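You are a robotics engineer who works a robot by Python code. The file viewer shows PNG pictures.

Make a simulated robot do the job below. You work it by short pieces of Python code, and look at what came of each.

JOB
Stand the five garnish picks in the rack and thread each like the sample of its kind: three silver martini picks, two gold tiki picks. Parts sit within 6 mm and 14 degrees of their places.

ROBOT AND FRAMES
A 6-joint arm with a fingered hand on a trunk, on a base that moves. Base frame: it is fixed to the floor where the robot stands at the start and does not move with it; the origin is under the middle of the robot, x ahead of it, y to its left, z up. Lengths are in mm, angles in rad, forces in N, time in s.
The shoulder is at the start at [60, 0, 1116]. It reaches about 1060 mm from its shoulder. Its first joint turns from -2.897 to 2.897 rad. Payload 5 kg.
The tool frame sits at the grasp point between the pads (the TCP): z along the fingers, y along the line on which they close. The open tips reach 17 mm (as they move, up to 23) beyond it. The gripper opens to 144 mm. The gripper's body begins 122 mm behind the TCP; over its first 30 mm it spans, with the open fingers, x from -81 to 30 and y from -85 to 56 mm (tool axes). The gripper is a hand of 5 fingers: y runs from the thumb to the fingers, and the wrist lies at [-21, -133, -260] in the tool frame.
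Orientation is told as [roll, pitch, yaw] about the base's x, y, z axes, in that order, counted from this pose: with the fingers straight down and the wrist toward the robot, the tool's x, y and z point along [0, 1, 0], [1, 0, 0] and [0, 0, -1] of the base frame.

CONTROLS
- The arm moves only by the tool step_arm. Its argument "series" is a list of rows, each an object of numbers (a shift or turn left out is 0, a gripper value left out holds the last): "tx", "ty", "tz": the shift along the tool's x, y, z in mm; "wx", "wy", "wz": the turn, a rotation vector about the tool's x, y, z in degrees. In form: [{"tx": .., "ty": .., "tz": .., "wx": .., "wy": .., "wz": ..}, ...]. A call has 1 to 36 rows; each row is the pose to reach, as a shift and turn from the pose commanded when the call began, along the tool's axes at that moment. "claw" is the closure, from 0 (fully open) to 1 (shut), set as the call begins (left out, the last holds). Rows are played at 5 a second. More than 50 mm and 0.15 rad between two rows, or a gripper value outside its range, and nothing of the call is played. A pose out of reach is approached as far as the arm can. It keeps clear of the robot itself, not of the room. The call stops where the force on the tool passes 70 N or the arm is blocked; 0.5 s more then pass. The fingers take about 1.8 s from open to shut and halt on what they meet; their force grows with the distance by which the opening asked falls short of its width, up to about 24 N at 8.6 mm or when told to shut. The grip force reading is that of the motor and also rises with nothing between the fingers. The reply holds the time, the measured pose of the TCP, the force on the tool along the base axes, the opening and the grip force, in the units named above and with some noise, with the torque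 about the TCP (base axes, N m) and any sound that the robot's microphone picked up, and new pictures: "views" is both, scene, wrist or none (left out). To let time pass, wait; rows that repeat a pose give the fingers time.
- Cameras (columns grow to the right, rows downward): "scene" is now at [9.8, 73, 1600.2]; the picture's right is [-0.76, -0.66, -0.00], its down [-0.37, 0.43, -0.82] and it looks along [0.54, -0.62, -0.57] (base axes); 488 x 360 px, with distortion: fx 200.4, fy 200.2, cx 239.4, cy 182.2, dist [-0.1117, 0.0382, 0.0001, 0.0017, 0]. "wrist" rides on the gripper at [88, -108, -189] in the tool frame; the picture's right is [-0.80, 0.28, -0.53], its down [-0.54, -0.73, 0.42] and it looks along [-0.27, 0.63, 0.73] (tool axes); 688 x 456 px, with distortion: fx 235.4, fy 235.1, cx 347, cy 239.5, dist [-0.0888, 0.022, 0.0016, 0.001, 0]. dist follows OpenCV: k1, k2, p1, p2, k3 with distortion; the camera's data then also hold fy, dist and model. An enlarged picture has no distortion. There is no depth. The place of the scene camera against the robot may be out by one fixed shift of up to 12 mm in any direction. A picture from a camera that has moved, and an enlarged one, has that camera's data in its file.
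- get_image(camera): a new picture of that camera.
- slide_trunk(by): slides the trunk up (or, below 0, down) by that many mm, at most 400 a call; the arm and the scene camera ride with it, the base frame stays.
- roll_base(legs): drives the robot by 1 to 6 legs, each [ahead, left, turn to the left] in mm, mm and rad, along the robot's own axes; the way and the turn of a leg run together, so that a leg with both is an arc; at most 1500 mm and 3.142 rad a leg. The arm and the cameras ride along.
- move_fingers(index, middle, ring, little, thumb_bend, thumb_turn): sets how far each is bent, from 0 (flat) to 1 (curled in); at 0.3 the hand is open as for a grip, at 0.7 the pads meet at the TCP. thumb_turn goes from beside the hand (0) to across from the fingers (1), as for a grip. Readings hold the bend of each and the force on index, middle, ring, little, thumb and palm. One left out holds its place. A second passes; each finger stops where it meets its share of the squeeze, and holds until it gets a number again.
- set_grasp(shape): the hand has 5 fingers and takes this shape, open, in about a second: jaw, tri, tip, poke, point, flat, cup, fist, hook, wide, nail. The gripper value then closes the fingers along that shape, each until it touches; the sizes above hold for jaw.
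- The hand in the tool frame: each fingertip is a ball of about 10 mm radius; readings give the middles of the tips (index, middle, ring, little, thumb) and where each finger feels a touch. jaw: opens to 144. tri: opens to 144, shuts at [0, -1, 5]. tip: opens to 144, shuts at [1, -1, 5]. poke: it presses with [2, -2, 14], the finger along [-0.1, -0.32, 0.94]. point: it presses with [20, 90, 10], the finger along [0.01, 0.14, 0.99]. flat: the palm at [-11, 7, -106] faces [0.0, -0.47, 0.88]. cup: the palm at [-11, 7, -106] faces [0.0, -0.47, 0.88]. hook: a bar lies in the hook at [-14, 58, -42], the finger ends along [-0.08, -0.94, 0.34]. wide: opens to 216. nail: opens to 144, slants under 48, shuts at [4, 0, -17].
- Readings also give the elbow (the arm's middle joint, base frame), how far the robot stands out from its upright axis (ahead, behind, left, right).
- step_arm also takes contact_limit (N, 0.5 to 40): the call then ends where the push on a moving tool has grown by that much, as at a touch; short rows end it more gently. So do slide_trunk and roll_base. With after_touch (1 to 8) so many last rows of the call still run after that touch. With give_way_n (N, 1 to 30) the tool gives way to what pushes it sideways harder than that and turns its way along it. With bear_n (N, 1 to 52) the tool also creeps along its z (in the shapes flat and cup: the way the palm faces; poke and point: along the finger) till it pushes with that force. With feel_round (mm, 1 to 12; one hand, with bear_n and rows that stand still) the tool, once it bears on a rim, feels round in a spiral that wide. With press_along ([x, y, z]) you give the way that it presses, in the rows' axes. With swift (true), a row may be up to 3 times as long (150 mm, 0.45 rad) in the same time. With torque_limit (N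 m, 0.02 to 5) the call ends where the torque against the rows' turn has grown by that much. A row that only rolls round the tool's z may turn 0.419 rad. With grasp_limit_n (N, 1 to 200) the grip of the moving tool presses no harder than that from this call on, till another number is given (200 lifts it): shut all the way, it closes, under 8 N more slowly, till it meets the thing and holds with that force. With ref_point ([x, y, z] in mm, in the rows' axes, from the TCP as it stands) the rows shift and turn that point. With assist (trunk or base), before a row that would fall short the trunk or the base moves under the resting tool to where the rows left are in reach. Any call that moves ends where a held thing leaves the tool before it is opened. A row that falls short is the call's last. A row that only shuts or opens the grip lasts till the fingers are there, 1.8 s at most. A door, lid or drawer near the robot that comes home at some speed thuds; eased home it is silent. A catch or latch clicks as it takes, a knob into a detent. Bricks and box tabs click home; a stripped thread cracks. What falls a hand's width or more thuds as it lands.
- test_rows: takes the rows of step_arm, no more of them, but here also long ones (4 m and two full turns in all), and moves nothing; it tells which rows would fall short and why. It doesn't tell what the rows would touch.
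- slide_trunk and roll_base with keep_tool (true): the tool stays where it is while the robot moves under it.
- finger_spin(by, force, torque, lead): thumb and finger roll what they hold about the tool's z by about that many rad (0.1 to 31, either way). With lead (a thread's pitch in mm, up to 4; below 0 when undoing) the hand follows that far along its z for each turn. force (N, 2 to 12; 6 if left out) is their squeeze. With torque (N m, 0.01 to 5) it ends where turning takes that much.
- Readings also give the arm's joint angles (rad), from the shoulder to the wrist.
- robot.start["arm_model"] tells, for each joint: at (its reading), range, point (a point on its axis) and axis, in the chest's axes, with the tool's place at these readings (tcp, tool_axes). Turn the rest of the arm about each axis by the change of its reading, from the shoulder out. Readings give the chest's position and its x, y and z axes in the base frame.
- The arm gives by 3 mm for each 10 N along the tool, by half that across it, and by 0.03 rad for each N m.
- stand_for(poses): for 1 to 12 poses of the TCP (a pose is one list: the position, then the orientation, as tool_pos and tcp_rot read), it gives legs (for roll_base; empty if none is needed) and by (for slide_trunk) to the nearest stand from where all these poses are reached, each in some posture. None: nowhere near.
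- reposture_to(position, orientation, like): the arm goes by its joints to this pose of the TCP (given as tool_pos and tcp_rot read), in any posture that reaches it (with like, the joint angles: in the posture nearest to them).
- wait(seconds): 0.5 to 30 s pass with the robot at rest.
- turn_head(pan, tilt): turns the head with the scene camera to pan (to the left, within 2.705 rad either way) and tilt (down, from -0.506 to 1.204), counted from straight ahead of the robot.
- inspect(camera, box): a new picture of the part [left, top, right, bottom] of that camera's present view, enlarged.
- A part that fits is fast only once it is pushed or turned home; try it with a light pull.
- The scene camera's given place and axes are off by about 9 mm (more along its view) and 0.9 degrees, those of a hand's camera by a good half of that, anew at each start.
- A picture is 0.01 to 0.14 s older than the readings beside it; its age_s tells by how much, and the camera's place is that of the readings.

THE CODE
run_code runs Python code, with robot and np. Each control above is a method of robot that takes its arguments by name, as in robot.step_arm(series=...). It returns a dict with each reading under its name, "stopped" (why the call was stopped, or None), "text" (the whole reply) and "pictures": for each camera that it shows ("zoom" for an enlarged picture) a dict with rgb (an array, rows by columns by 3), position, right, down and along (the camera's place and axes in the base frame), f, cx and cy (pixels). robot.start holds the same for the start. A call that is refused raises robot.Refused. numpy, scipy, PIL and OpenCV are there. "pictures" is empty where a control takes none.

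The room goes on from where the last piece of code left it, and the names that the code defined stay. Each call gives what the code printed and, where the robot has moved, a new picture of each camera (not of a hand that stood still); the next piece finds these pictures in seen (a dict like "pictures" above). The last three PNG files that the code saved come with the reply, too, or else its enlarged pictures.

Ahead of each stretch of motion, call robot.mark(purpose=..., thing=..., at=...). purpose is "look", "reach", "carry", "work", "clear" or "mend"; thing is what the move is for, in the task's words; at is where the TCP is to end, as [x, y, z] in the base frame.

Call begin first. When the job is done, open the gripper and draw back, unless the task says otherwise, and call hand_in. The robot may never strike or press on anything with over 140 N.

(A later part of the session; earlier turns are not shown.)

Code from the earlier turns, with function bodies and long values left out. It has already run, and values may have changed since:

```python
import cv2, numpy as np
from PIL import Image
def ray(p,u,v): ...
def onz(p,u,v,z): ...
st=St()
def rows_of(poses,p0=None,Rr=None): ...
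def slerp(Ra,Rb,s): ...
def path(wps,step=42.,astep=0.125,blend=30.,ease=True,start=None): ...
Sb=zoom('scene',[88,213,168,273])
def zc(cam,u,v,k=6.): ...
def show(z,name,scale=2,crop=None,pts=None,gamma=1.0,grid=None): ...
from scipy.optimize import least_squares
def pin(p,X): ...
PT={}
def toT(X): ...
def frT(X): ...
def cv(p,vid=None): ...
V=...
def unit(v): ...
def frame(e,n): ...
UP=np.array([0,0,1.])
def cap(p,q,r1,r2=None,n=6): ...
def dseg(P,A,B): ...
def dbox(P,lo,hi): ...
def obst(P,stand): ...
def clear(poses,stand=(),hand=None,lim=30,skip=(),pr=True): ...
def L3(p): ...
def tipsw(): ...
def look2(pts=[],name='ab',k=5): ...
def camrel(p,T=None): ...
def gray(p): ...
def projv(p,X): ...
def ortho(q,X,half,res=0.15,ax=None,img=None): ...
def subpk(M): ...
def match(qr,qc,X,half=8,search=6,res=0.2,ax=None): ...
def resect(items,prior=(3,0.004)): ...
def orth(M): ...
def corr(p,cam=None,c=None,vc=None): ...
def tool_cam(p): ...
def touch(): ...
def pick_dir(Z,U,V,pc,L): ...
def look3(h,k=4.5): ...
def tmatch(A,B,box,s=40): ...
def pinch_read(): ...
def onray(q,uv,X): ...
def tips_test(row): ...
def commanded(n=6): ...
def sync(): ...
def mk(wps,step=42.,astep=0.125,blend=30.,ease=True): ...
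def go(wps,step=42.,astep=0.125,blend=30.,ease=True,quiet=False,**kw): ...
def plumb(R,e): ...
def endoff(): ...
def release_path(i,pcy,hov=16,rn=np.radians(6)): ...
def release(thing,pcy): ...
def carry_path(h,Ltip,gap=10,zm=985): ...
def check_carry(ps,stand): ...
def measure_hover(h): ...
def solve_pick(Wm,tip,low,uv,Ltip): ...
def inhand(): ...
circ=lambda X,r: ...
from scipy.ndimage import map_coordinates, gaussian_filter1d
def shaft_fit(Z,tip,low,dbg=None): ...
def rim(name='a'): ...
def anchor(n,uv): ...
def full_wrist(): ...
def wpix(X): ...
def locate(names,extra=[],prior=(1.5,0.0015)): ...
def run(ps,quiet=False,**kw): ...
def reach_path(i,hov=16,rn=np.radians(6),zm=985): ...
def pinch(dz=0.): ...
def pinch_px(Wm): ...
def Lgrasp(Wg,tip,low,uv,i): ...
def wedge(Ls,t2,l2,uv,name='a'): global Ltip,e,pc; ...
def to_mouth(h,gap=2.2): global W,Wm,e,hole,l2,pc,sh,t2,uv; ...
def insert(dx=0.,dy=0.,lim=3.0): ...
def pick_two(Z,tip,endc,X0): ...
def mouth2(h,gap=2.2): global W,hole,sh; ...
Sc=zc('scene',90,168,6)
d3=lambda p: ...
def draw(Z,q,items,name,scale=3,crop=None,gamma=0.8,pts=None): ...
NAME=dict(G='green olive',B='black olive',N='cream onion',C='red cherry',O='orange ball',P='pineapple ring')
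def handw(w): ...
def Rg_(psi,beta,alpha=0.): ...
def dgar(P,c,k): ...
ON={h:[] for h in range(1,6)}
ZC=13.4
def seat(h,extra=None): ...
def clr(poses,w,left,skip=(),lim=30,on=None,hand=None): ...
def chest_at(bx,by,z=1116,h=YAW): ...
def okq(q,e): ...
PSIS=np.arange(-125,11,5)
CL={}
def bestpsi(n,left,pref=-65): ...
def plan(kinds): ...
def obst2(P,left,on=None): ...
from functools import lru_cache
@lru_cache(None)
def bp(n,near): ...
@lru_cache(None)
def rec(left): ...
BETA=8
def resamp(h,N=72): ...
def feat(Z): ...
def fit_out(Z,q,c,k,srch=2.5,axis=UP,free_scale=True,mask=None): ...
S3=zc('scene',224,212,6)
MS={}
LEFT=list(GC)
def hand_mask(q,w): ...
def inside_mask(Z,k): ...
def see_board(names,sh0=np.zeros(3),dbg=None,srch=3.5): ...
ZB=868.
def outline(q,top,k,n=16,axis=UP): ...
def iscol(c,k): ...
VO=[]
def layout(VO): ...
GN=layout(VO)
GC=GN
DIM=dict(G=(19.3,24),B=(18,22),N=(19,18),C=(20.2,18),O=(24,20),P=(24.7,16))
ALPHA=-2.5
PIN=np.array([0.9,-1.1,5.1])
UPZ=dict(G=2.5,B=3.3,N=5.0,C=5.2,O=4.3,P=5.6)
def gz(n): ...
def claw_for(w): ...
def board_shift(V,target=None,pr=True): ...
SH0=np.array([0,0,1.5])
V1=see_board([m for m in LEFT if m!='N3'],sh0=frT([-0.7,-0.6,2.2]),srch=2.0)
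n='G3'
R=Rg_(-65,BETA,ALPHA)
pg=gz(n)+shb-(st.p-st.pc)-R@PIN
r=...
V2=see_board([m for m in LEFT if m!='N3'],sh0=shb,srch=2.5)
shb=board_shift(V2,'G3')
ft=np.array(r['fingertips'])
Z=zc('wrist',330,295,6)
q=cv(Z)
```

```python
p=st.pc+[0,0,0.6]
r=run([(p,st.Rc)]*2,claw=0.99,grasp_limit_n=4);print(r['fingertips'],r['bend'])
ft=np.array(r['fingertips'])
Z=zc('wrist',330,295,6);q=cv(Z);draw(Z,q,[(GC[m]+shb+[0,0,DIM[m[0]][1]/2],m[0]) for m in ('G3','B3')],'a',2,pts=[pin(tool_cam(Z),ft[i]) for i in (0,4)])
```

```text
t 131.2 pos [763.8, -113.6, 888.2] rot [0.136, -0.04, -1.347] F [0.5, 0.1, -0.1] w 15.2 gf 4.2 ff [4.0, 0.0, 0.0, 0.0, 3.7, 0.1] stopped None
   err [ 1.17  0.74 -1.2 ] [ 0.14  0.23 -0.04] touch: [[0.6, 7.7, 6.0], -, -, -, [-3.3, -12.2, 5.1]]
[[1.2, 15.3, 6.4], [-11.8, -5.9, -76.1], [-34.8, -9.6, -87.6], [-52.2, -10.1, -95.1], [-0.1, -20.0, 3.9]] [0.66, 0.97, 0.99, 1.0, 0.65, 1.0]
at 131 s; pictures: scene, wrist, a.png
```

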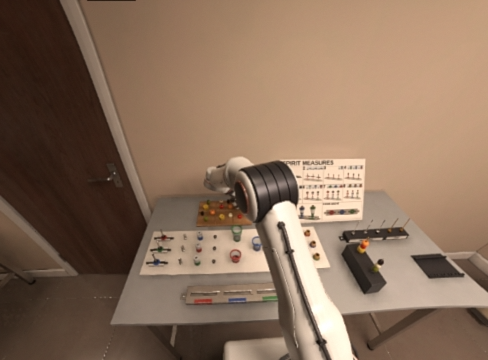

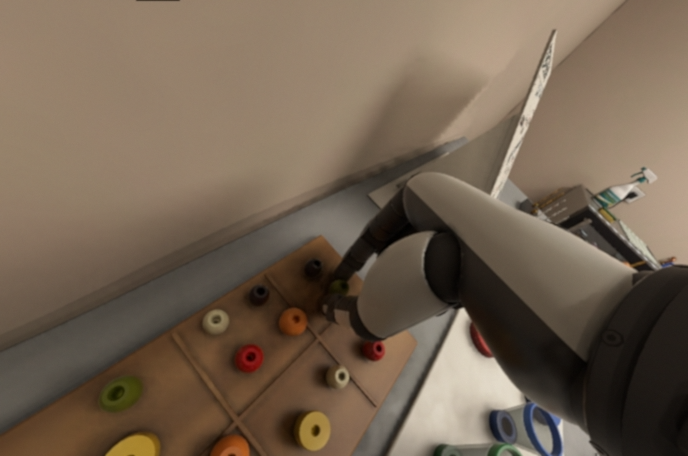

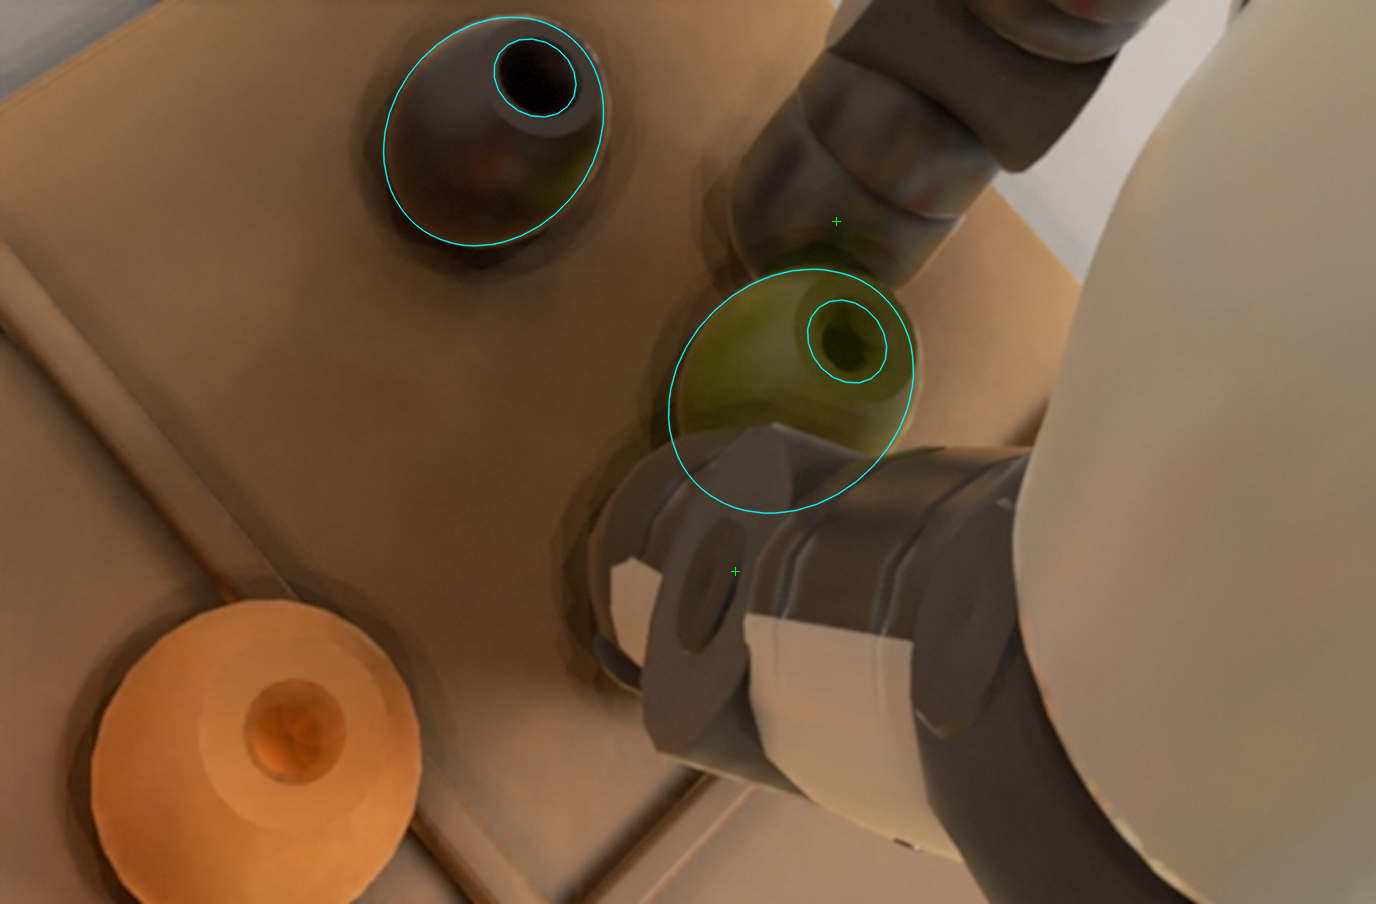

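```python
TIPZ=93.
def tipof(h): return PT[f'h{h}']+[0,0,TIPZ]
def rack_pose(h,k,psi,gt,ax,gap):
    R=Rg_(psi,BETA,ALPHA);R=plumb(R,ax) if np.linalg.norm(np.cross(R@ax,UP))>1e-4 else R
    return tipof(h)+[0,0,DIM[k][1]/2+gap]-R@gt,R
def carry_g(h,k,psi,gt,ax,gap=7):
    p2,R2=rack_pose(h,k,psi,gt,ax,gap);p0=st.pc;R0=st.Rc;t0=toT(p0);t2=toT(p2)
    w1=frT([min(t0[0]-60,650),t0[1]*0.45-25,985]);w2=frT([575,-190,1022]);w3=frT([t2[0],t2[1]+55,t2[2]+16])
    wp=[(p0+[0,0,48],R0),(w1,slerp(R0,R2,0.3)),(w2,slerp(R0,R2,0.62)),(w3,slerp(R0,R2,0.95)),(p2,R2)]
    ps=[(p0+[0,0,5],R0)]+path(wp,46,0.13,40,True,start=(p0+[0,0,5],R0))
    return ps
def check_g(ps,k,gt,skip=()):
    H=handw(DIM[k][0]-4);H['gar']=np.array([[*gt,12.5]])
    print('  ',len(ps),clr(ps[3:],0,LEFT,hand=H,lim=45,skip=skip),robot.test_rows(series=rows_of(ps,st.pc,st.Rc))['text'].split('\n')[0])
k='G';gt=np.array([-1.0,-1.9,7.2]);ax=st.R.T@UP;LEFT.remove('G3')
ps=carry_g(1,k,-132,gt,ax);check_g(ps,k,gt)
print([toT(p).round().tolist() for p,R in ps])
```

```text
16 {'pick1': (6, 'gar'), 'pick2': (39, 'index'), 'glass': (43, 'gar')} every row is in reach
[[770.0, 44.0, 894.0], [770.0, 44.0, 917.0], [743.0, 33.0, 948.0], [704.0, 17.0, 963.0], [666.0, -1.0, 979.0], [639.0, -34.0, 991.0], [622.0, -75.0, 999.0], [605.0, -116.0, 1007.0], [589.0, -156.0, 1015.0], [576.0, -199.0, 1021.0], [569.0, -243.0, 1021.0], [564.0, -288.0, 1021.0], [559.0, -332.0, 1020.0], [555.0, -377.0, 1018.0], [554.0, -420.0, 1008.0], [554.0, -433.0, 1004.0]]
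at 131 s; pictures: scene, wrist
```

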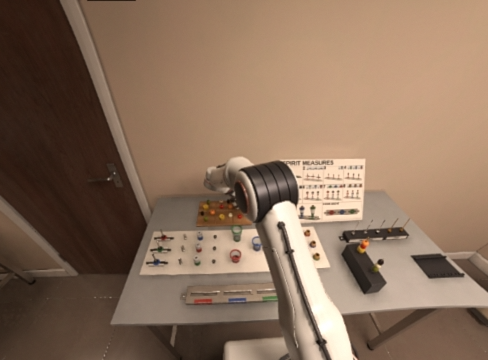

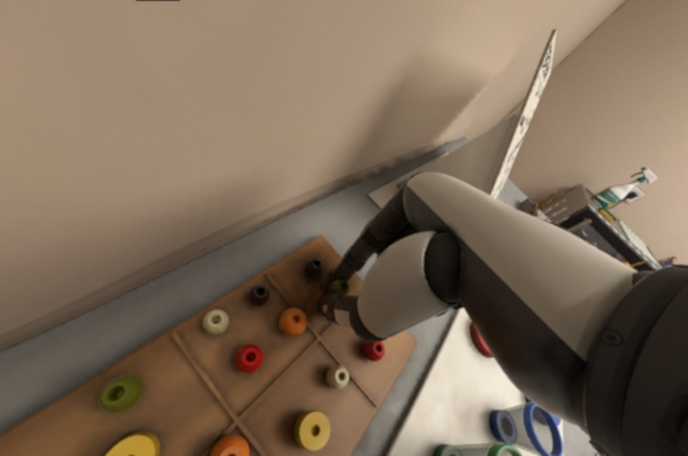

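```python
robot.mark(purpose='carry',thing='green olive',at=L3(ps[-1][0]-[0,0,87]))
r=run(ps);print(r['fingertips'],r['joint angles'])
Z=zc('wrist',330,295,6);tq=tool_cam(Z)
draw(Z,tq,[(gt+ax*12,'G',ax)],'a',2,pts=[pin(cv(Z),PT['h1']+[0,0,z]) for z in (93,70,50,30,13,0)])
Z2=zc('wrist',320,270,2.5);show(Z2,'b',2,gamma=0.7,pts=[pin(cv(Z2),PT[f'h{h}']+[0,0,z]) for z in (93,13) for h in range(1,6)]+[pin(cv(Z2),PT['scrL'])])
```

```text
t 135.5 pos [455.8, -536.9, 1003.5] rot [0.134, -0.046, -2.512] F [0.8, 1.0, -0.6] w 13.4 gf 4.1 ff [3.9, 0.1, 0.1, 0.0, 3.6, 0.0] stopped None
   err [ 1.38  0.53 -0.24] [-0.11  0.35  0.15] touch: [[-0.1, 8.9, 7.2], -, -, -, [-2.2, -10.4, 5.4]]
[[1.8, 16.9, 6.1], [-12.4, -4.4, -78.1], [-35.2, -7.6, -87.6], [-52.8, -9.6, -95.8], [0.8, -18.7, 4.3]] [0.412, 0.511, 0.0, 1.527, -1.18, 1.564, 1.744]
at 136 s; pictures: scene, wrist, a.png, b.png
```

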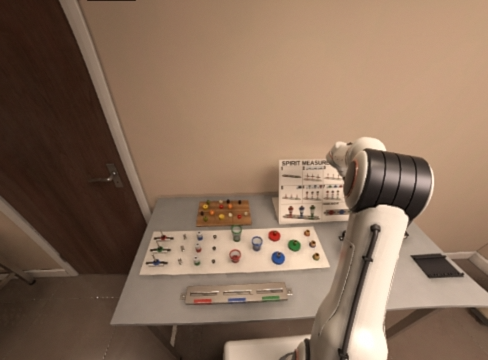

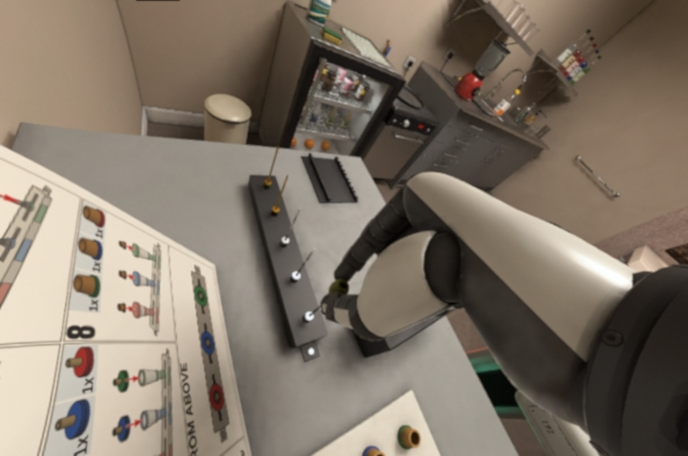

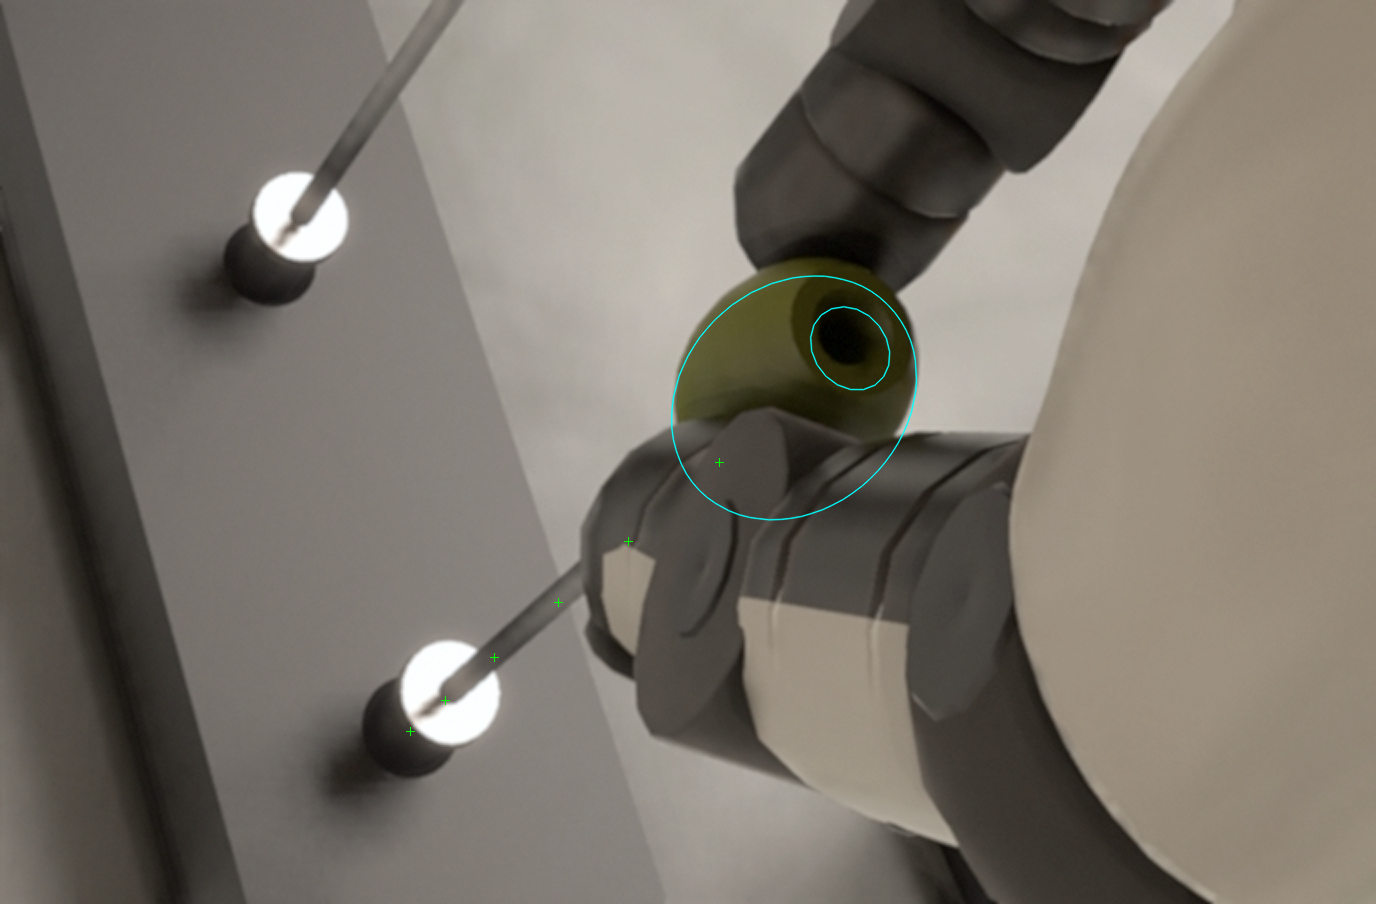

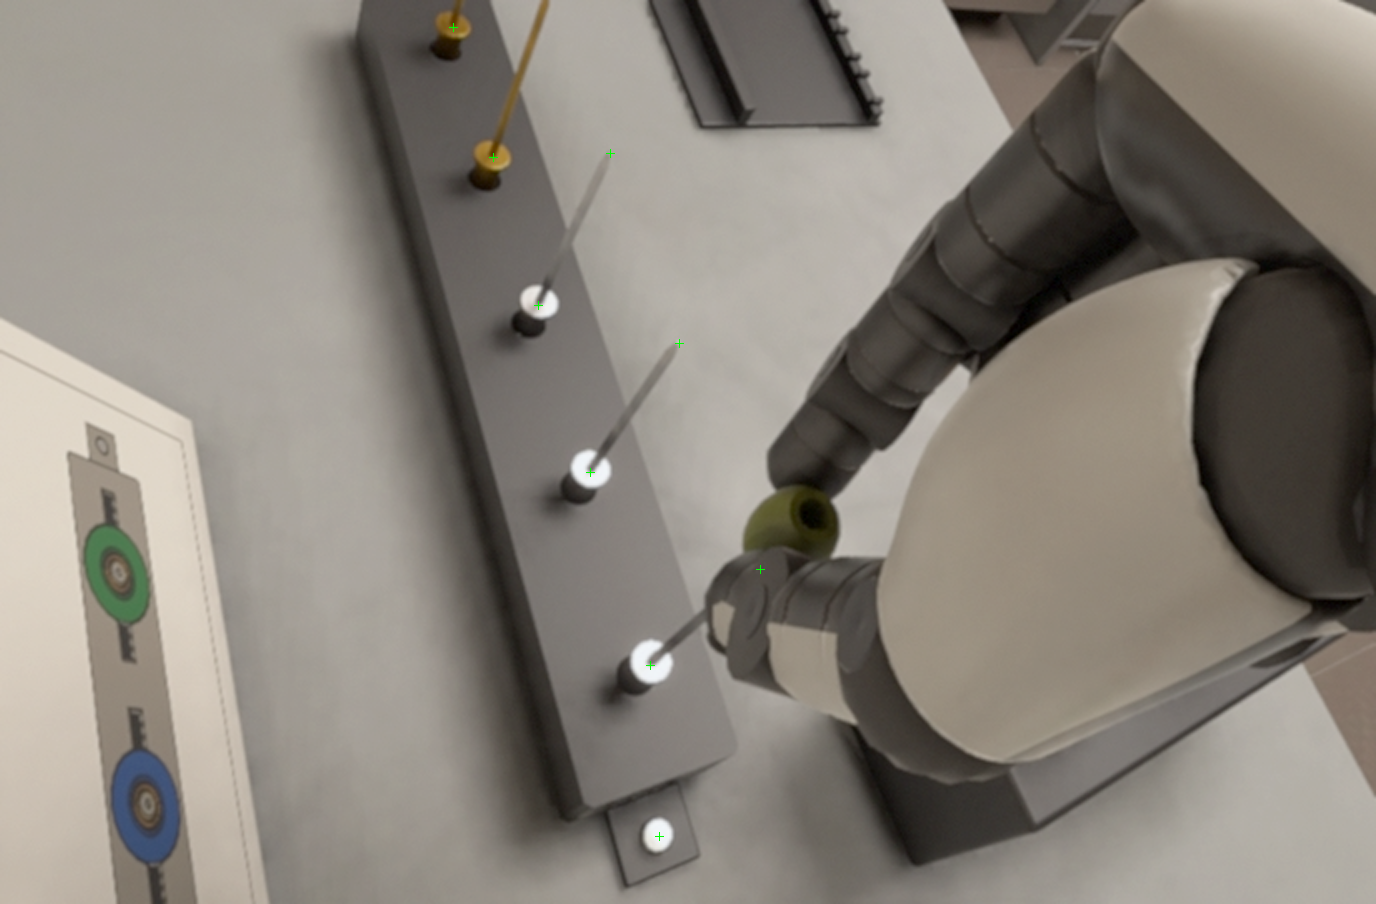

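```python
def fit_circ(Z,q,X,r,axis=UP,srch=1.5,wl=1.0,sign=0):
    F=feat(Z);Fr=frame(axis,[1,0.1,0]);P,Nn=resamp(np.array([pin(q,X+r*(Fr[:,1]*np.cos(t)+Fr[:,2]*np.sin(t))) for t in np.linspace(0,2*np.pi,48,endpoint=False)]),60)
    c0=pin(q,X);ppm=q['f']/((X-q['position'])@q['along']);x=np.zeros(3);R0=np.sum((P-c0)*Nn,1)
    for s in (srch,srch*0.5,0.5):
        t=np.arange(-s*ppm-2,s*ppm+2.01,0.25);Pc=c0+(P-c0)*(1+x[2])+x[:2];S=Pc[:,None]+t[None,:,None]*Nn[:,None]
        G=[gaussian_filter1d(map_coordinates(F[...,ch],[S[...,1],S[...,0]],order=1,mode='nearest'),3,order=1,axis=1) for ch in range(4)]
        g=G[0]**2+G[1]**2+G[2]**2+(wl*2*G[3])**2
        if sign: g=np.maximum(sign*G[3],0)**2+1e-12
        i=np.argmax(g[:,6:-6],1)+6;d=t[i]+Nn@x[:2]+R0*x[2];w=np.sqrt(g[np.arange(len(i)),i]);w=np.minimum(w/np.median(w),1.3)
        x=least_squares(lambda y:np.r_[w*(Nn@y[:2]+R0*y[2]-d)/ppm,y[2]*2],x,loss='cauchy',f_scale=0.2).x
    res=(Nn@x[:2]+R0*x[2]-d)/ppm;Z['_dbg2']=P+Nn*d[:,None]
    return c0+x[:2],1+x[2],float(np.mean(np.abs(res)<0.25))
def inhand_g(k,gt,ax,Z=None,ptgt=None):
    Z=Z or zc('wrist',330,295,6);tq=tool_cam(Z)
    uv,s,inl=fit_out(Z,tq,gt,k,2.5,axis=ax,mask=inside_mask(Z,k),free_scale=False)
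    o,d=ray(tq,*uv);c=o+d*((gt-o)@ax)/(d@ax)
    uv2,s2,inl2=fit_circ(Z,tq,c+ax*DIM[k][1]/2,3.7,ax,1.3)
    o,d=ray(tq,*uv2);T=o+d*((c+ax*DIM[k][1]/2-o)@ax)/(d@ax);a2=unit(T-c)
    ft=np.array(st.r['fingertips'])
    print('   in hand',c.round(2),'inl',round(inl,2),'hole',round(s2,2),round(inl2,2),'tilt(tool)',np.degrees(a2-ax)[:2].round(1),'tips mid',((ft[0]+ft[4])/2).round(1))
    return c,a2,Z
def see_rack(h,use=('cRed','cBlue','cGreen','scrL')):
    it=[];lab=[]
    for j in range(1,6):
        if ON[j]: continue
        X=PT[f'h{j}']+[0,0,ZC];u,v=wpix(X)
        if not(15<u<673 and 15<v<441): continue
        if np.linalg.norm(X-st.p)>260: continue
        Z=zc('wrist',u,v,6);uv,s,inl=fit_circ(Z,cv(Z),X,RC,srch=2.2,wl=1.5)
        lab.append((j,float(round(s,2)),round(inl,2),(uv-pin(cv(Z),X)).round(1).tolist()))
        if inl>0.55 and abs(s-1)<0.1: it.append((Z,X,*uv))
    print('  ',lab)
    return locate(list(use),extra=it)
RC=6.5
c,a2,Zh=inhand_g('G',gt,ax)
sh=see_rack(1)
pk=lambda h,z:PT[f'h{h}']+[0,0,z]-sh(PT[f'h{h}']+[0,0,z])
print('bottom-tip',toT(st.p+st.R@(c-a2*12)-pk(1,93)),'centre',toT(st.p+st.R@c-pk(1,93)),'tilt',np.degrees(toT(st.R@a2)[:2]),'true-cmd',toT(sh(st.p)+st.p-st.pc))
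draw(Zh,tool_cam(Zh),[(c+a2*12,'G',a2)],'a',2,pts=[pin(cv(Zh),pk(1,z)) for z in (93,70,50,30,ZC,0)]+[pin(cv(Zh),pk(2,z)) for z in (50,30,ZC,0)],gamma=0.6)
```

```text
in hand [-0.62 -0.08  7.33] inl 0.43 hole 1.18 0.48 tilt(tool) [-3.8  3.7] tips mid [ 1.3 -0.9  5.2]
   [(1, 0.91, 0.97, [1.6, -3.6]), (2, 0.92, 0.97, [0.6, -2.7]), (3, 0.93, 0.95, [1.1, -3.0]), (4, 0.94, 0.87, [-0.7, -2.0])]
   cRed 0.99 [ 3.02 -6.  ]   cBlue 0.98 [ 2.22 -5.76]   cGreen 0.87 [ 3.39 -4.9 ]   scrL 0.85 [-0.19 -0.62]
   shift at tcp [0.69 0.89 0.35] rot [0.02 0.05 0.02] res [-0.22 -0.1   0.07 -0.13 -0.01  0.12  0.53  0.02 -0.15 -0.02  0.05  0.2  -0.22  0.25  0.15 -0.9 ]
bottom-tip [ 2.12 -0.21  7.15] centre [ 1.06 -0.21 19.11] tilt [-5.03 -0.03] true-cmd [2.07 1.42 0.11]
at 136 s; pictures: a.png
```

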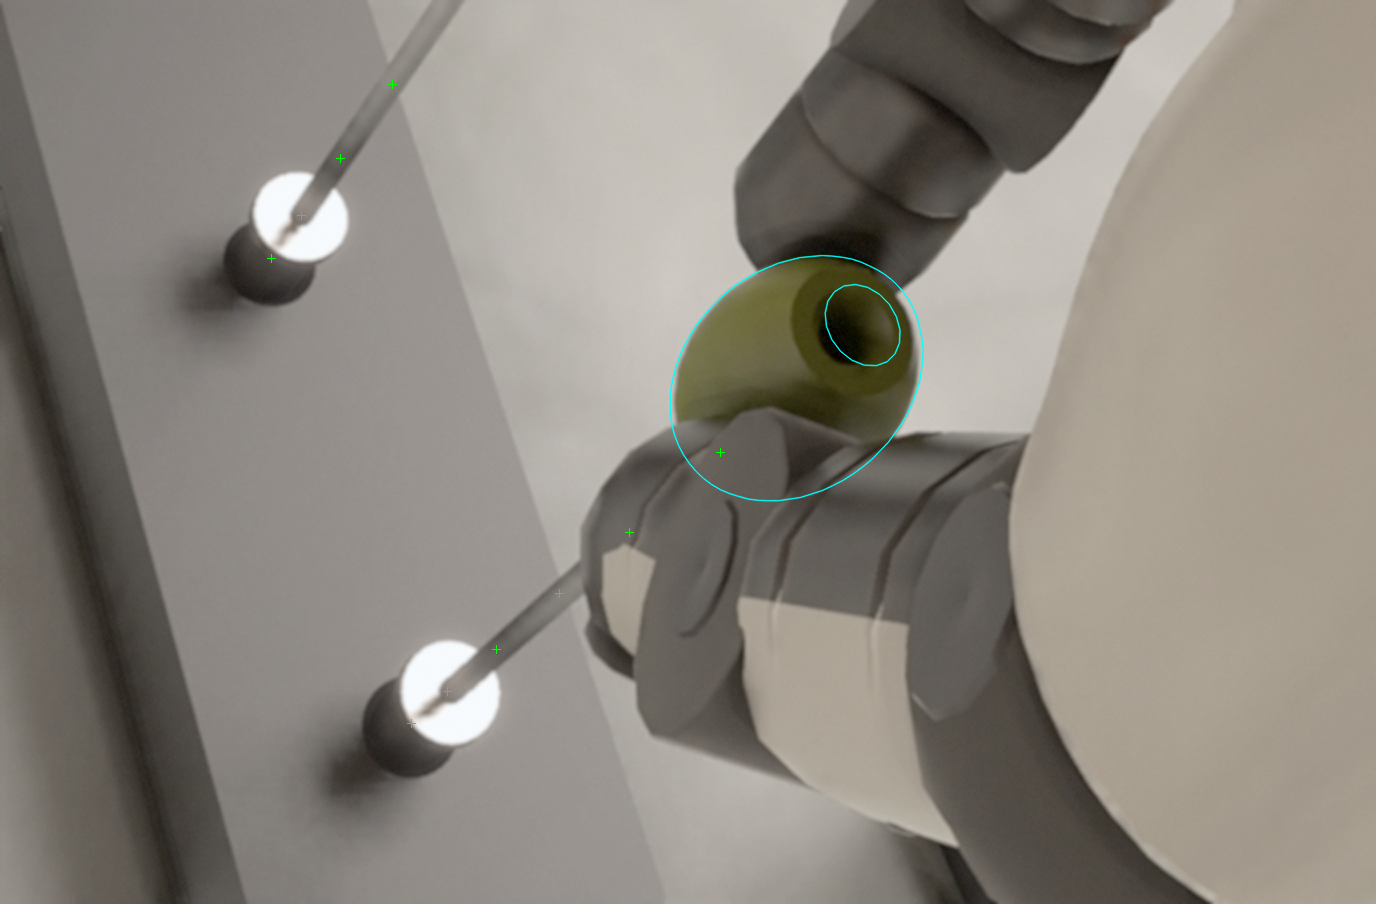

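```python
RC=6.0
def thread(h,k,c,sh,lim=3.0,extra=0.8,gain=1.0):
    pk=lambda z:PT[f'h{h}']+[0,0,z]-sh(PT[f'h{h}']+[0,0,z])
    cw=st.p+st.R@c;o=cw-pk(TIPZ);zs=seat(h,k)[2]-PT[f'h{h}'][2];D=cw[2]-pk(zs)[2];g=o[2]-DIM[k][1]/2
    p1=st.pc-np.r_[o[:2]*gain,0];ds=[g-3.5,g-0.5,g+3,g+7.5]
    while ds[-1]<D-14: ds.append(ds[-1]+min(10,max(5,(D-9-ds[-1]))))
    ds+=[d for d in (D-5,D-2,D+extra) if d>ds[-1]+1]
    ps=[(p1-[0,0,d],st.Rc) for d in ds]
    print('   off',toT(o).round(2),'depth',round(D,1),clr(ps,DIM[k][0]-3,[],skip=('rack',),lim=22))
    z0=st.pc[2];r=run(ps,contact_limit=lim);print('   went',round(z0-st.pc[2],1),'of',round(D,1),r['fingertips'][0],r['fingertips'][4]);return r
r=thread(1,'G',c,sh)
Z=zc('wrist',335,280,5);tq=tool_cam(Z);sh=see_rack(1)
c2,_,_=inhand_g('G',c,ax);print('centre-seat',toT(st.p+st.R@c2-pk(1,ZC+12)))
draw(Z,tq,[(c+ax*12,'G',ax)],'a',2,pts=[pin(cv(Z),pk(1,z)) for z in (93,70,50,ZC,0)],gamma=0.6)
```

```text
off [ 1.06 -0.21 19.11] depth 86.7 {'pick1': (4, 'thumb'), 'tikiTip': (14, 'palm')}
!! stopped in row 13: the force on the tool changed by as much as was asked; the commanded pose now lies on the row's line, as far along as the tool got
t 140.2 pos [452.9, -535.7, 918.0] rot [0.134, -0.046, -2.512] F [-0.8, -0.4, 0.6] w 12.1 gf 4.0 ff [3.8, 0.0, 0.0, 0.0, 3.5, 0.0] stopped stopped in row 13: the force on the tool changed by as much as was asked; the commanded pose now lies on the row's line, as far along as the tool got
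   err [-0.64  0.08  0.35] [-0.15  0.25  0.16] touch: [[0.6, 8.9, 7.3], -, -, -, [-2.0, -10.0, 6.9]]
   went 86.1 of 86.7 [1.8, 16.9, 6.1] [0.5, -19.0, 4.8]
   [(1, 1.12, 0.35, [6.4, 3.2]), (2, 0.99, 1.0, [7.2, -5.1]), (3, 1.0, 0.92, [7.3, -4.8]), (4, 1.02, 0.82, [4.2, -3.0]), (5, 1.02, 0.82, [4.7, -2.3])]
   cRed 0.93 [ 13.  -10.6]   cBlue 0.96 [11.19 -9.22]   cGreen 0.86 [11.77 -7.27]   scrL 0.78 [ 4.82 -1.65]
   shift at tcp [ 1.74  0.82 -0.33] rot [ 0.01  0.05 -0.03] res [-0.07 -0.08 -0.19  0.14  0.4  -0.03  0.16  0.   -0.12 -0.08  0.03  0.16 -0.28  0.22  0.16 -1.12]
   in hand [-0.57  0.28  7.35] inl 0.5 hole 0.95 0.65 tilt(tool) [-1. -1.] tips mid [ 1.2 -1.1  5.4]
centre-seat [-1.15 -0.01  0.53]
at 140 s; pictures: scene, wrist, a.png
```

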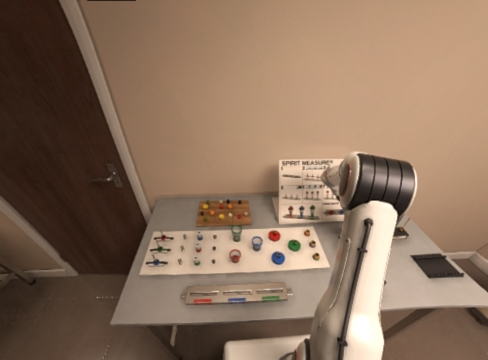

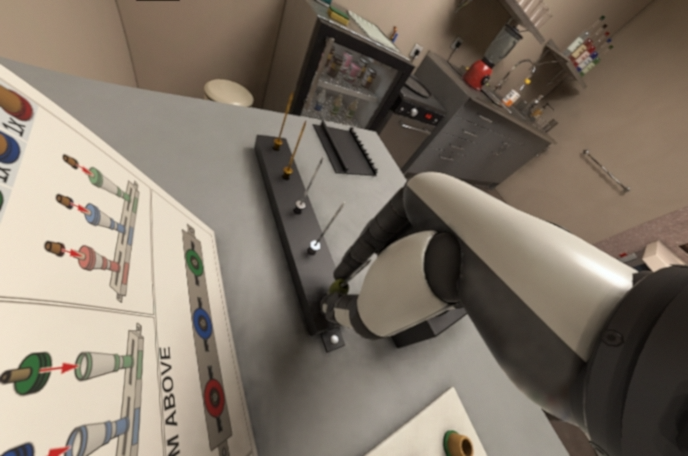

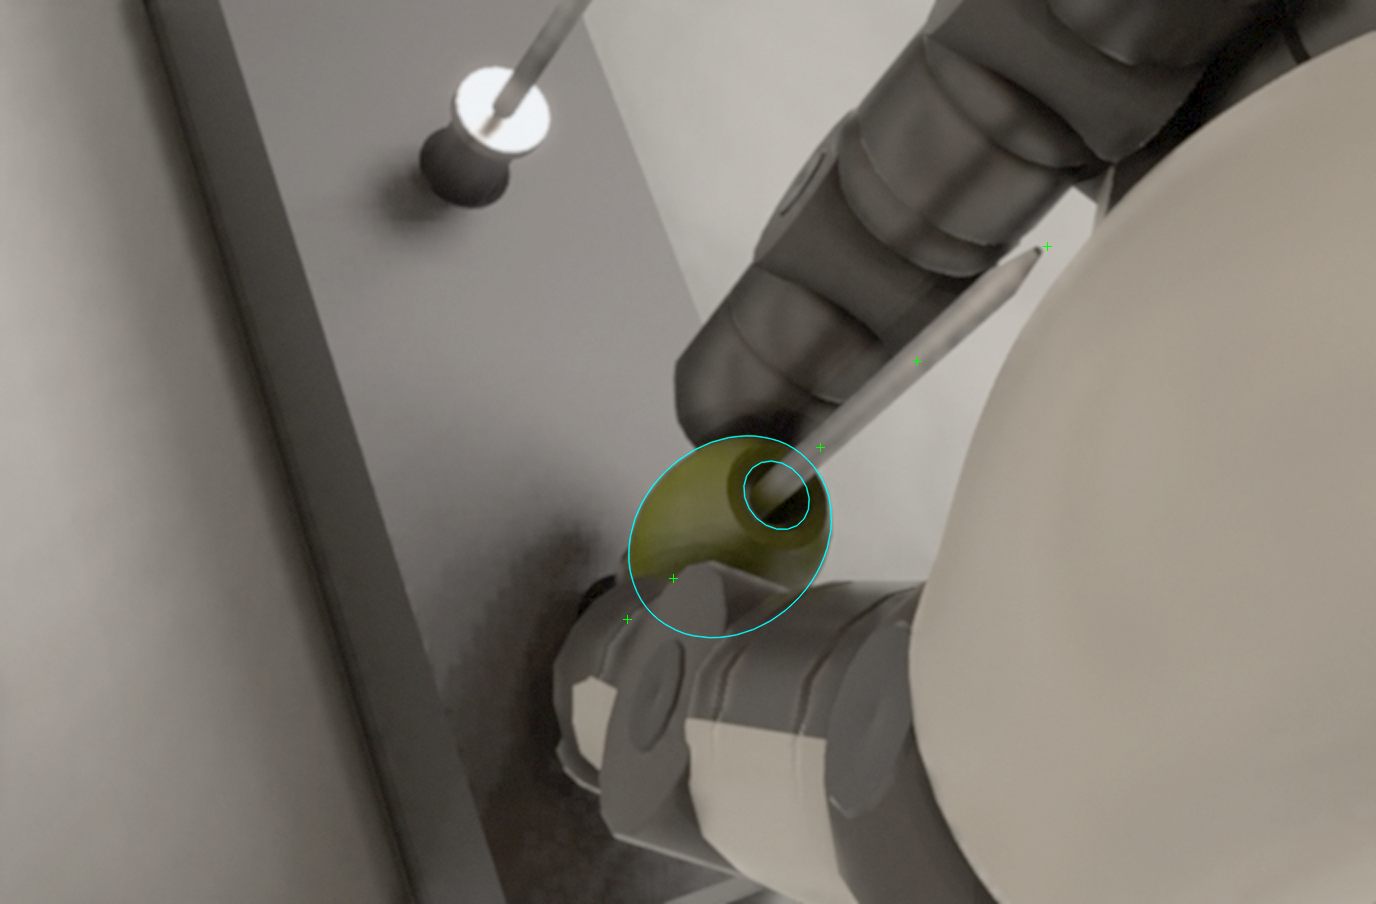

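```python
ON[1].append('G');ALPHA=-1.;PIN=np.array([0.6,-1.2,5.1]);UPZ={k:14.1-DIM[k][1]/2 for k in DIM}
def refresh():
    for n in LEFT:
        H=handw(DIM[n[0]][0]+9);S=np.vstack(list(H.values()));q=np.array([-0.4,0.8,0,1.3,-1.1,1.2,1.6])
        for psi in PSIS:
            R=Rg_(psi,BETA,ALPHA);p=gz(n)-R@PIN
            d=obst2(p+S[:,:3]@R.T,[m for m in LEFT if m!=n]);CL[n,psi]={k:float((v-S[:,3]).min()) for k,v in d.items()};CL[n,psi]['glass']+=7
refresh()
def plan2(kinds,left):
    @lru_cache(None)
    def rec(left,i):
        if i==len(kinds): return (99,0,())
        res=[]
        for n in left:
            if n[0]!=kinds[i]: continue
            v,psi=bestpsi(n,left,-75);m,s,rest=rec(tuple(x for x in left if x!=n),i+1);res.append((min(m,v),s+min(v,16),((n,psi,float(v)),)+rest))
        return max(res)
    return rec(tuple(left),0)
for ks in ('NBGNBGNBPCOPCO','NBPCOPCOGNBGNB','NBGNBPCOPCOGNB','NBPCOGNBPCOGNB','NBGNBPCOGNBPCO'): print(ks,plan2(ks,LEFT))
def back_path(n,psi,h,hov=30):
    R2=Rg_(psi,BETA,ALPHA);pg=gz(n)+SH0-R2@PIN;p0=st.pc;R0=st.Rc;t0=toT(p0);t2=toT(pg)
    top=np.r_[p0[:2],1003.]
    up=[(p0,R0),(p0,R0),(p0+[0,0,4],R0)]
    wp=[(top+[0,0,22],R0),(frT([575,-190,1028]),slerp(R0,R2,0.45)),(frT([min(t2[0]-60,650),t2[1]*0.45-25,995]),slerp(R0,R2,0.75)),(pg+[0,0,hov+32],R2),(pg+[0,0,hov],R2)]
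    return up+path(wp,46,0.13,24,True,start=up[-1]),pg,R2
ps,pg,Rg=back_path('N3',-125,1)
print([toT(p).round().tolist() for p,R in ps]);print(len(ps),clr(ps[2:],28,LEFT,lim=45,skip=('rack',)))
```

```text
NBGNBGNBPCOPCO (3.9, 182.40000000000003, (('N3', -125, 11.8), ('B2', -40, 7.4), ('G2', -65, 9.4), ('N2', -15, 14.2), ('B3', -35, 16.4), ('G1', -70, 3.9), ('N1', -70, 18.7), ('B1', -60, 7.7), ('P2', -75, 16.1), ('C1', -25, 17.0), ('O2', -75, 37.1), ('P1', -75, 26.4), ('C2', -65, 17.9), ('O1', -75, 42.9)))
NBPCOPCOGNBGNB (10.2, 200.8, (('N3', -125, 11.8), ('B3', -35, 16.4), ('P2', -20, 18.1), ('C2', -55, 16.1), ('O2', -45, 13.4), ('P1', -80, 11.9), ('C1', -85, 14.5), ('O1', -5, 11.1), ('G2', -55, 15.9), ('N2', -75, 23.4), ('B2', -45, 10.2), ('G1', -70, 22.3), ('N1', -70, 19.3), ('B1', -75, 39.1)))
NBGNBPCOPCOGNB (9.2, 196.8, (('N3', -125, 11.8), ('B3', -35, 16.4), ('G2', -65, 9.4), ('N1', -50, 9.2), ('B2', -75, 10.5), ('P2', -20, 18.1), ('C2', -55, 16.1), ('O2', -40, 16.0), ('P1', -80, 11.9), ('C1', -80, 16.9), ('O1', -40, 17.0), ('G1', -70, 23.0), ('N2', -75, 23.4), ('B1', -75, 39.1)))
NBPCOGNBPCOGNB (9.2, 208.79999999999998, (('N1', -50, 9.2), ('B3', -35, 16.4), ('P1', -80, 11.9), ('C1', -5, 16.8), ('O2', -75, 26.6), ('G1', -70, 23.0), ('N3', -125, 11.8), ('B1', -35, 17.0), ('P2', -20, 18.1), ('C2', -55, 16.1), ('O1', -85, 17.8), ('G2', -55, 15.9), ('N2', -75, 23.4), ('B2', -70, 22.0)))
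NBGNBPCOGNBPCO (9.2, 196.4, (('N3', -125, 11.8), ('B3', -35, 16.4), ('G2', -65, 9.4), ('N1', -50, 9.2), ('B2', -75, 10.5), ('P1', -80, 11.9), ('C2', -55, 16.1), ('O2', -40, 16.0), ('G1', -70, 23.0), ('N2', -15, 15.6), ('B1', -35, 17.7), ('P2', -75, 16.1), ('C1', -80, 16.9), ('O1', -75, 42.9)))
[[553.0, -432.0, 918.0], [553.0, -432.0, 918.0], [553.0, -432.0, 922.0], [553.0, -432.0, 944.0], [553.0, -432.0, 987.0], [554.0, -417.0, 1024.0], [558.0, -373.0, 1026.0], [562.0, -330.0, 1026.0], [566.0, -286.0, 1027.0], [570.0, -242.0, 1027.0], [575.0, -199.0, 1027.0], [589.0, -158.0, 1022.0], [606.0, -118.0, 1014.0], [623.0, -78.0, 1007.0], [640.0, -38.0, 1000.0], [664.0, -6.0, 986.0], [698.0, 13.0, 965.0], [720.0, 26.0, 932.0], [720.0, 26.0, 919.0]]
19 {'pick1': (3, 'thumb'), 'C2': (29, 'thumb'), 'N3': (24, 'thumb'), 'pick2': (25, 'index'), 'tikiTip': (15, 'palm'), 'block': (28, 'curl'), 'glass': (36, 'curl'), 'wall': (17, 'cam')}
at 140 s; pictures: none, as the robot has not moved
```

```python
def back_path(n,psi,h,hov=30):
    R2=Rg_(psi,BETA,ALPHA);pg=gz(n)+SH0-R2@PIN;p0=st.pc;R0=st.Rc;t0=toT(p0);t2=toT(pg)
    D=1006-p0[2];m=max(int(np.ceil((D-5)/34)),1)
    up=[(p0,R0),(p0,R0),(p0+[0,0,5],R0)]+[(p0+[0,0,5+(D-5)*i/m],R0) for i in range(1,m+1)]
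    wp=[(frT([t0[0],t0[1]+22,1026]),R0),(frT([575,-190,1028]),slerp(R0,R2,0.45)),(frT([min(t2[0]-60,650),t2[1]*0.45-25,995]),slerp(R0,R2,0.75)),(pg+[0,0,hov+32],R2),(pg+[0,0,hov],R2)]
    return up,path(wp,47,0.13,24,False,start=up[-1]),pg,R2
def go_back(n,psi,h,thing,w=None):
    global pg,Rg
    up,ps,pg,Rg=back_path(n,psi,h);w=w or max(DIM[n[0]][0]+9,DIM[ON[h][-1]][0]+7)
    ps=ps[:-1]+[(ps[-2][0]*0.3+ps[-1][0]*0.7,Rg),ps[-1]] if np.linalg.norm(ps[-1][0]-ps[-2][0])>18 else ps
    c=clr(ps,w,LEFT,lim=30,skip=('rack',));print('  ',len(ps),c)
    assert min([v[0] for v in c.values()]+[99])>=9,'path too close'
    robot.mark(purpose='clear',thing=thing,at=L3(up[-1][0]))
    r=run(up,claw=claw_for(w),quiet=True)
    robot.mark(purpose='reach',thing=NAME[n[0]],at=L3(pg))
    r=run(ps);return r
def vis(n):
    # leave out what the thumb and the hand hide
    out=[]
    for m in LEFT:
        u,v=wpix(GC[m])
        if m!=n and u>330 and 170<v<345+(u-400)*0.5*(u>400): continue
        if np.linalg.norm(GC[m]-st.p)<175: out.append(m)
    return out
def go_down(n,drift=np.zeros(3)):
    global shb,gt,ax,V
    k=n[0];V=see_board(vis(n),sh0=SH0,srch=3.5);shb=board_shift(V,n,pr=False);V=see_board(vis(n),sh0=shb,srch=1.5);shb=board_shift(V,n)
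    R=st.Rc;ft=np.array(st.r['fingertips']);pn=PIN*0.5+(ft[0]+ft[4])/4
    pg=gz(n)+shb-(st.p-st.pc)-R@pn-drift;print('   move',toT(pg-st.pc).round(1),clr([(pg,R)],DIM[k][0]+9,[m for m in LEFT if m!=n],lim=20))
    assert np.linalg.norm((pg-st.pc)[:2])<6
    r=run([(pg+[0,0,d],R) for d in (21,14,8,3,0)],contact_limit=2.5)
    return look_g(n)
def look_g(n):
    global shb,gt,ax,V
    V=see_board(vis(n),sh0=shb,srch=2.5);shb=board_shift(V,n);ft=np.array(st.r['fingertips']);mid=(ft[0]+ft[4])/2
    gt=st.R.T@(GC[n]+shb-st.p);ax=st.R.T@UP;o=gt-mid;hh=-(o@ax);o=o+ax*hh;print('   garnish',gt.round(2),'off pinch',o.round(2),'above',round(hh,1),'gap',round(np.linalg.norm(ft[0]-ft[4])-20,1));return o,hh
def pic_g(n,name='a'):
    Z=zc('wrist',330,295,5);q=cv(Z);ft=np.array(st.r['fingertips'])
    draw(Z,q,[(GC[m]+shb+[0,0,DIM[m[0]][1]/2],m[0]) for m in LEFT if np.linalg.norm(GC[m]-GC[n])<65],name,1.5,pts=[pin(tool_cam(Z),ft[i]) for i in (0,4)],gamma=0.6)
up,ps,_,_=back_path('N3',-125,1);print([toT(p).round().tolist() for p,R in up+ps])
r=go_back('N3',-125,1,'green olive')
o,hh=go_down('N3');pic_g('N3')
```

```text
[[553.0, -432.0, 918.0], [553.0, -432.0, 918.0], [553.0, -432.0, 923.0], [553.0, -432.0, 950.0], [553.0, -432.0, 978.0], [553.0, -432.0, 1006.0], [555.0, -392.0, 1026.0], [560.0, -345.0, 1027.0], [564.0, -299.0, 1027.0], [569.0, -252.0, 1027.0], [574.0, -206.0, 1028.0], [587.0, -161.0, 1023.0], [605.0, -119.0, 1015.0], [623.0, -76.0, 1007.0], [641.0, -34.0, 999.0], [670.0, -2.0, 982.0], [706.0, 18.0, 960.0], [720.0, 26.0, 919.0]]
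   13 {'C2': (29, 'thumb'), 'N3': (24, 'thumb'), 'wall': (17, 'cam')}
t 146.8 pos [712.0, -121.6, 921.5] rot [0.14, -0.019, -2.393] F [-0.5, 0.1, -0.8] w 29.8 gf 0.0 ff [0.0, 0.1, 0.0, 0.0, 0.0, 0.1] stopped None
   err [2.21 0.38 2.26] [-0.08  0.06 -0.22] None
   shift [ 0.2  -0.76  1.06] n 6 {'P2': 0.3, 'B2': 0.1, 'O2': 0.4, 'N2': 0.4, 'N3': 0.6, 'B3': 0.5}
   move [ -1.6  -1.3 -32.8] {'C2': (11, 'thumb'), 'glass': (18, 'curl'), 'wall': (19, 'cam')}
!! stopped in row 5: the force on the tool changed by as much as was asked; the commanded pose now lies on the row's line, as far along as the tool got
t 148.9 pos [707.8, -122.7, 888.9] rot [0.14, -0.019, -2.393] F [0.0, -0.1, 0.0] w 32.0 gf 0.1 ff [0.0, 0.1, 0.0, 0.0, 0.0, 0.0] stopped stopped in row 5: the force on the tool changed by as much as was asked; the commanded pose now lies on the row's line, as far along as the tool got
   err [-0.37  0.45  0.65] [-0.02  0.2  -0.23] None
   shift [-1.77 -0.79  1.7 ] n 5 {'P2': 0.3, 'B2': 0.8, 'O2': 0.2, 'N2': 0.4, 'N3': 0.5}
   garnish [-0.55 -1.87  9.53] off pinch [ 0.51 -1.02  0.05] above 5.1 gap 30.1
at 149 s; pictures: scene, wrist, a.png
```

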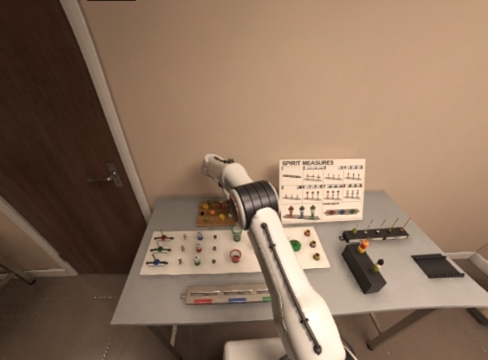

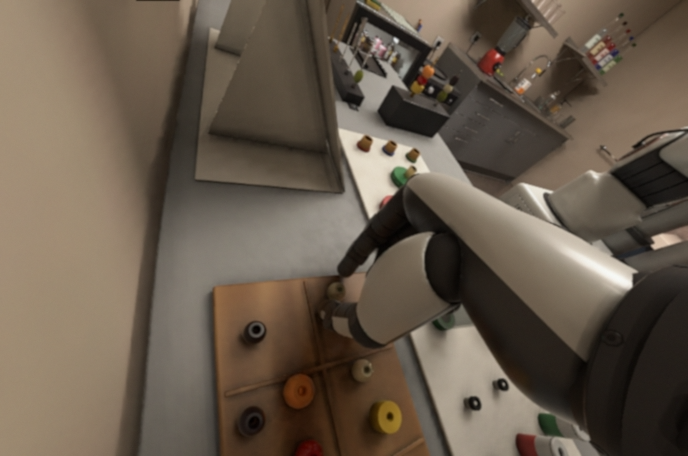

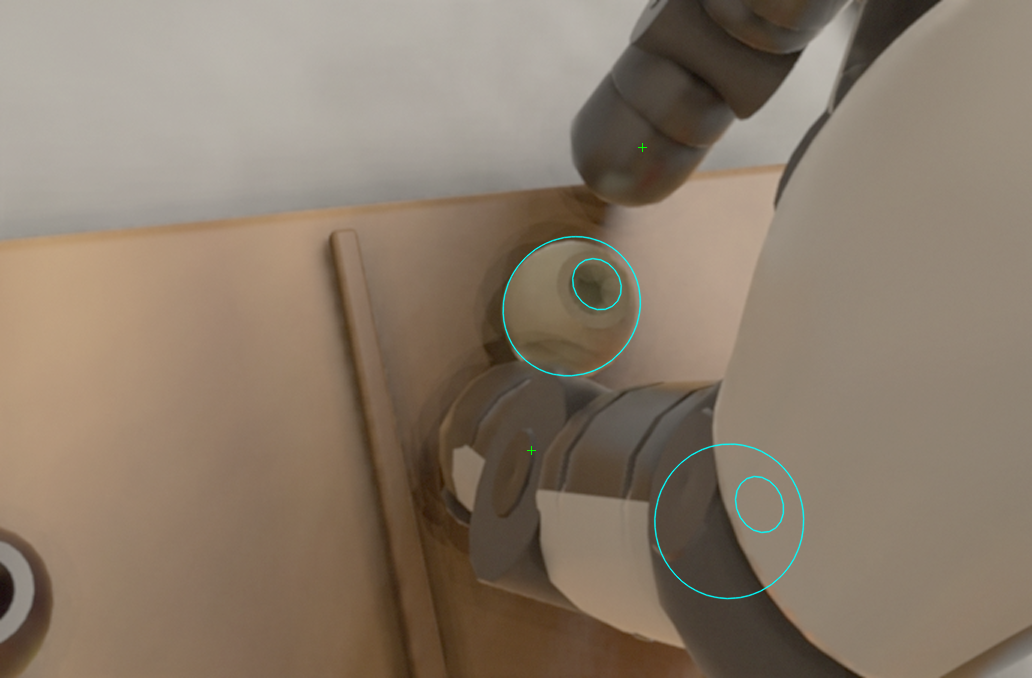

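```python
def grab(n,dz=0.3,f=4,dxy=(0,0)):
    global gt,ax
    k=n[0];p=st.pc+[0,0,dz]+st.Rc@[dxy[0],dxy[1],0]
    r=run([(p,st.Rc)]*2,claw=0.99,grasp_limit_n=f);print('  ',r['fingertips'][0],r['fingertips'][4])
    c,a2,Z=inhand_g(k,gt-ax*dz,ax);draw(Z,tool_cam(Z),[(c+ax*DIM[k][1]/2,k,ax)],'a',2,crop=(200,40,580,340),gamma=0.6);gt=c;LEFT.remove(n);return r
r=grab('N3')
```

```text
t 150.6 pos [707.9, -122.6, 889.3] rot [0.14, -0.019, -2.393] F [-0.2, 0.5, 0.5] w 13.5 gf 4.3 ff [3.1, 0.1, 0.0, 0.0, 3.3, 0.0] stopped None
   err [-0.29  0.57  0.75] [-0.02  0.2  -0.23] touch: [[-0.9, 6.7, 7.4], -, -, -, [-0.9, -9.7, 6.5]]
   [0.9, 14.8, 5.9] [0.0, -20.3, 3.7]
   in hand [-0.45 -1.84  9.85] inl 0.44 hole 0.98 0.7 tilt(tool) [-0.3  0.3] tips mid [ 0.4 -2.8  4.8]
at 151 s; pictures: scene, wrist, a.png
```

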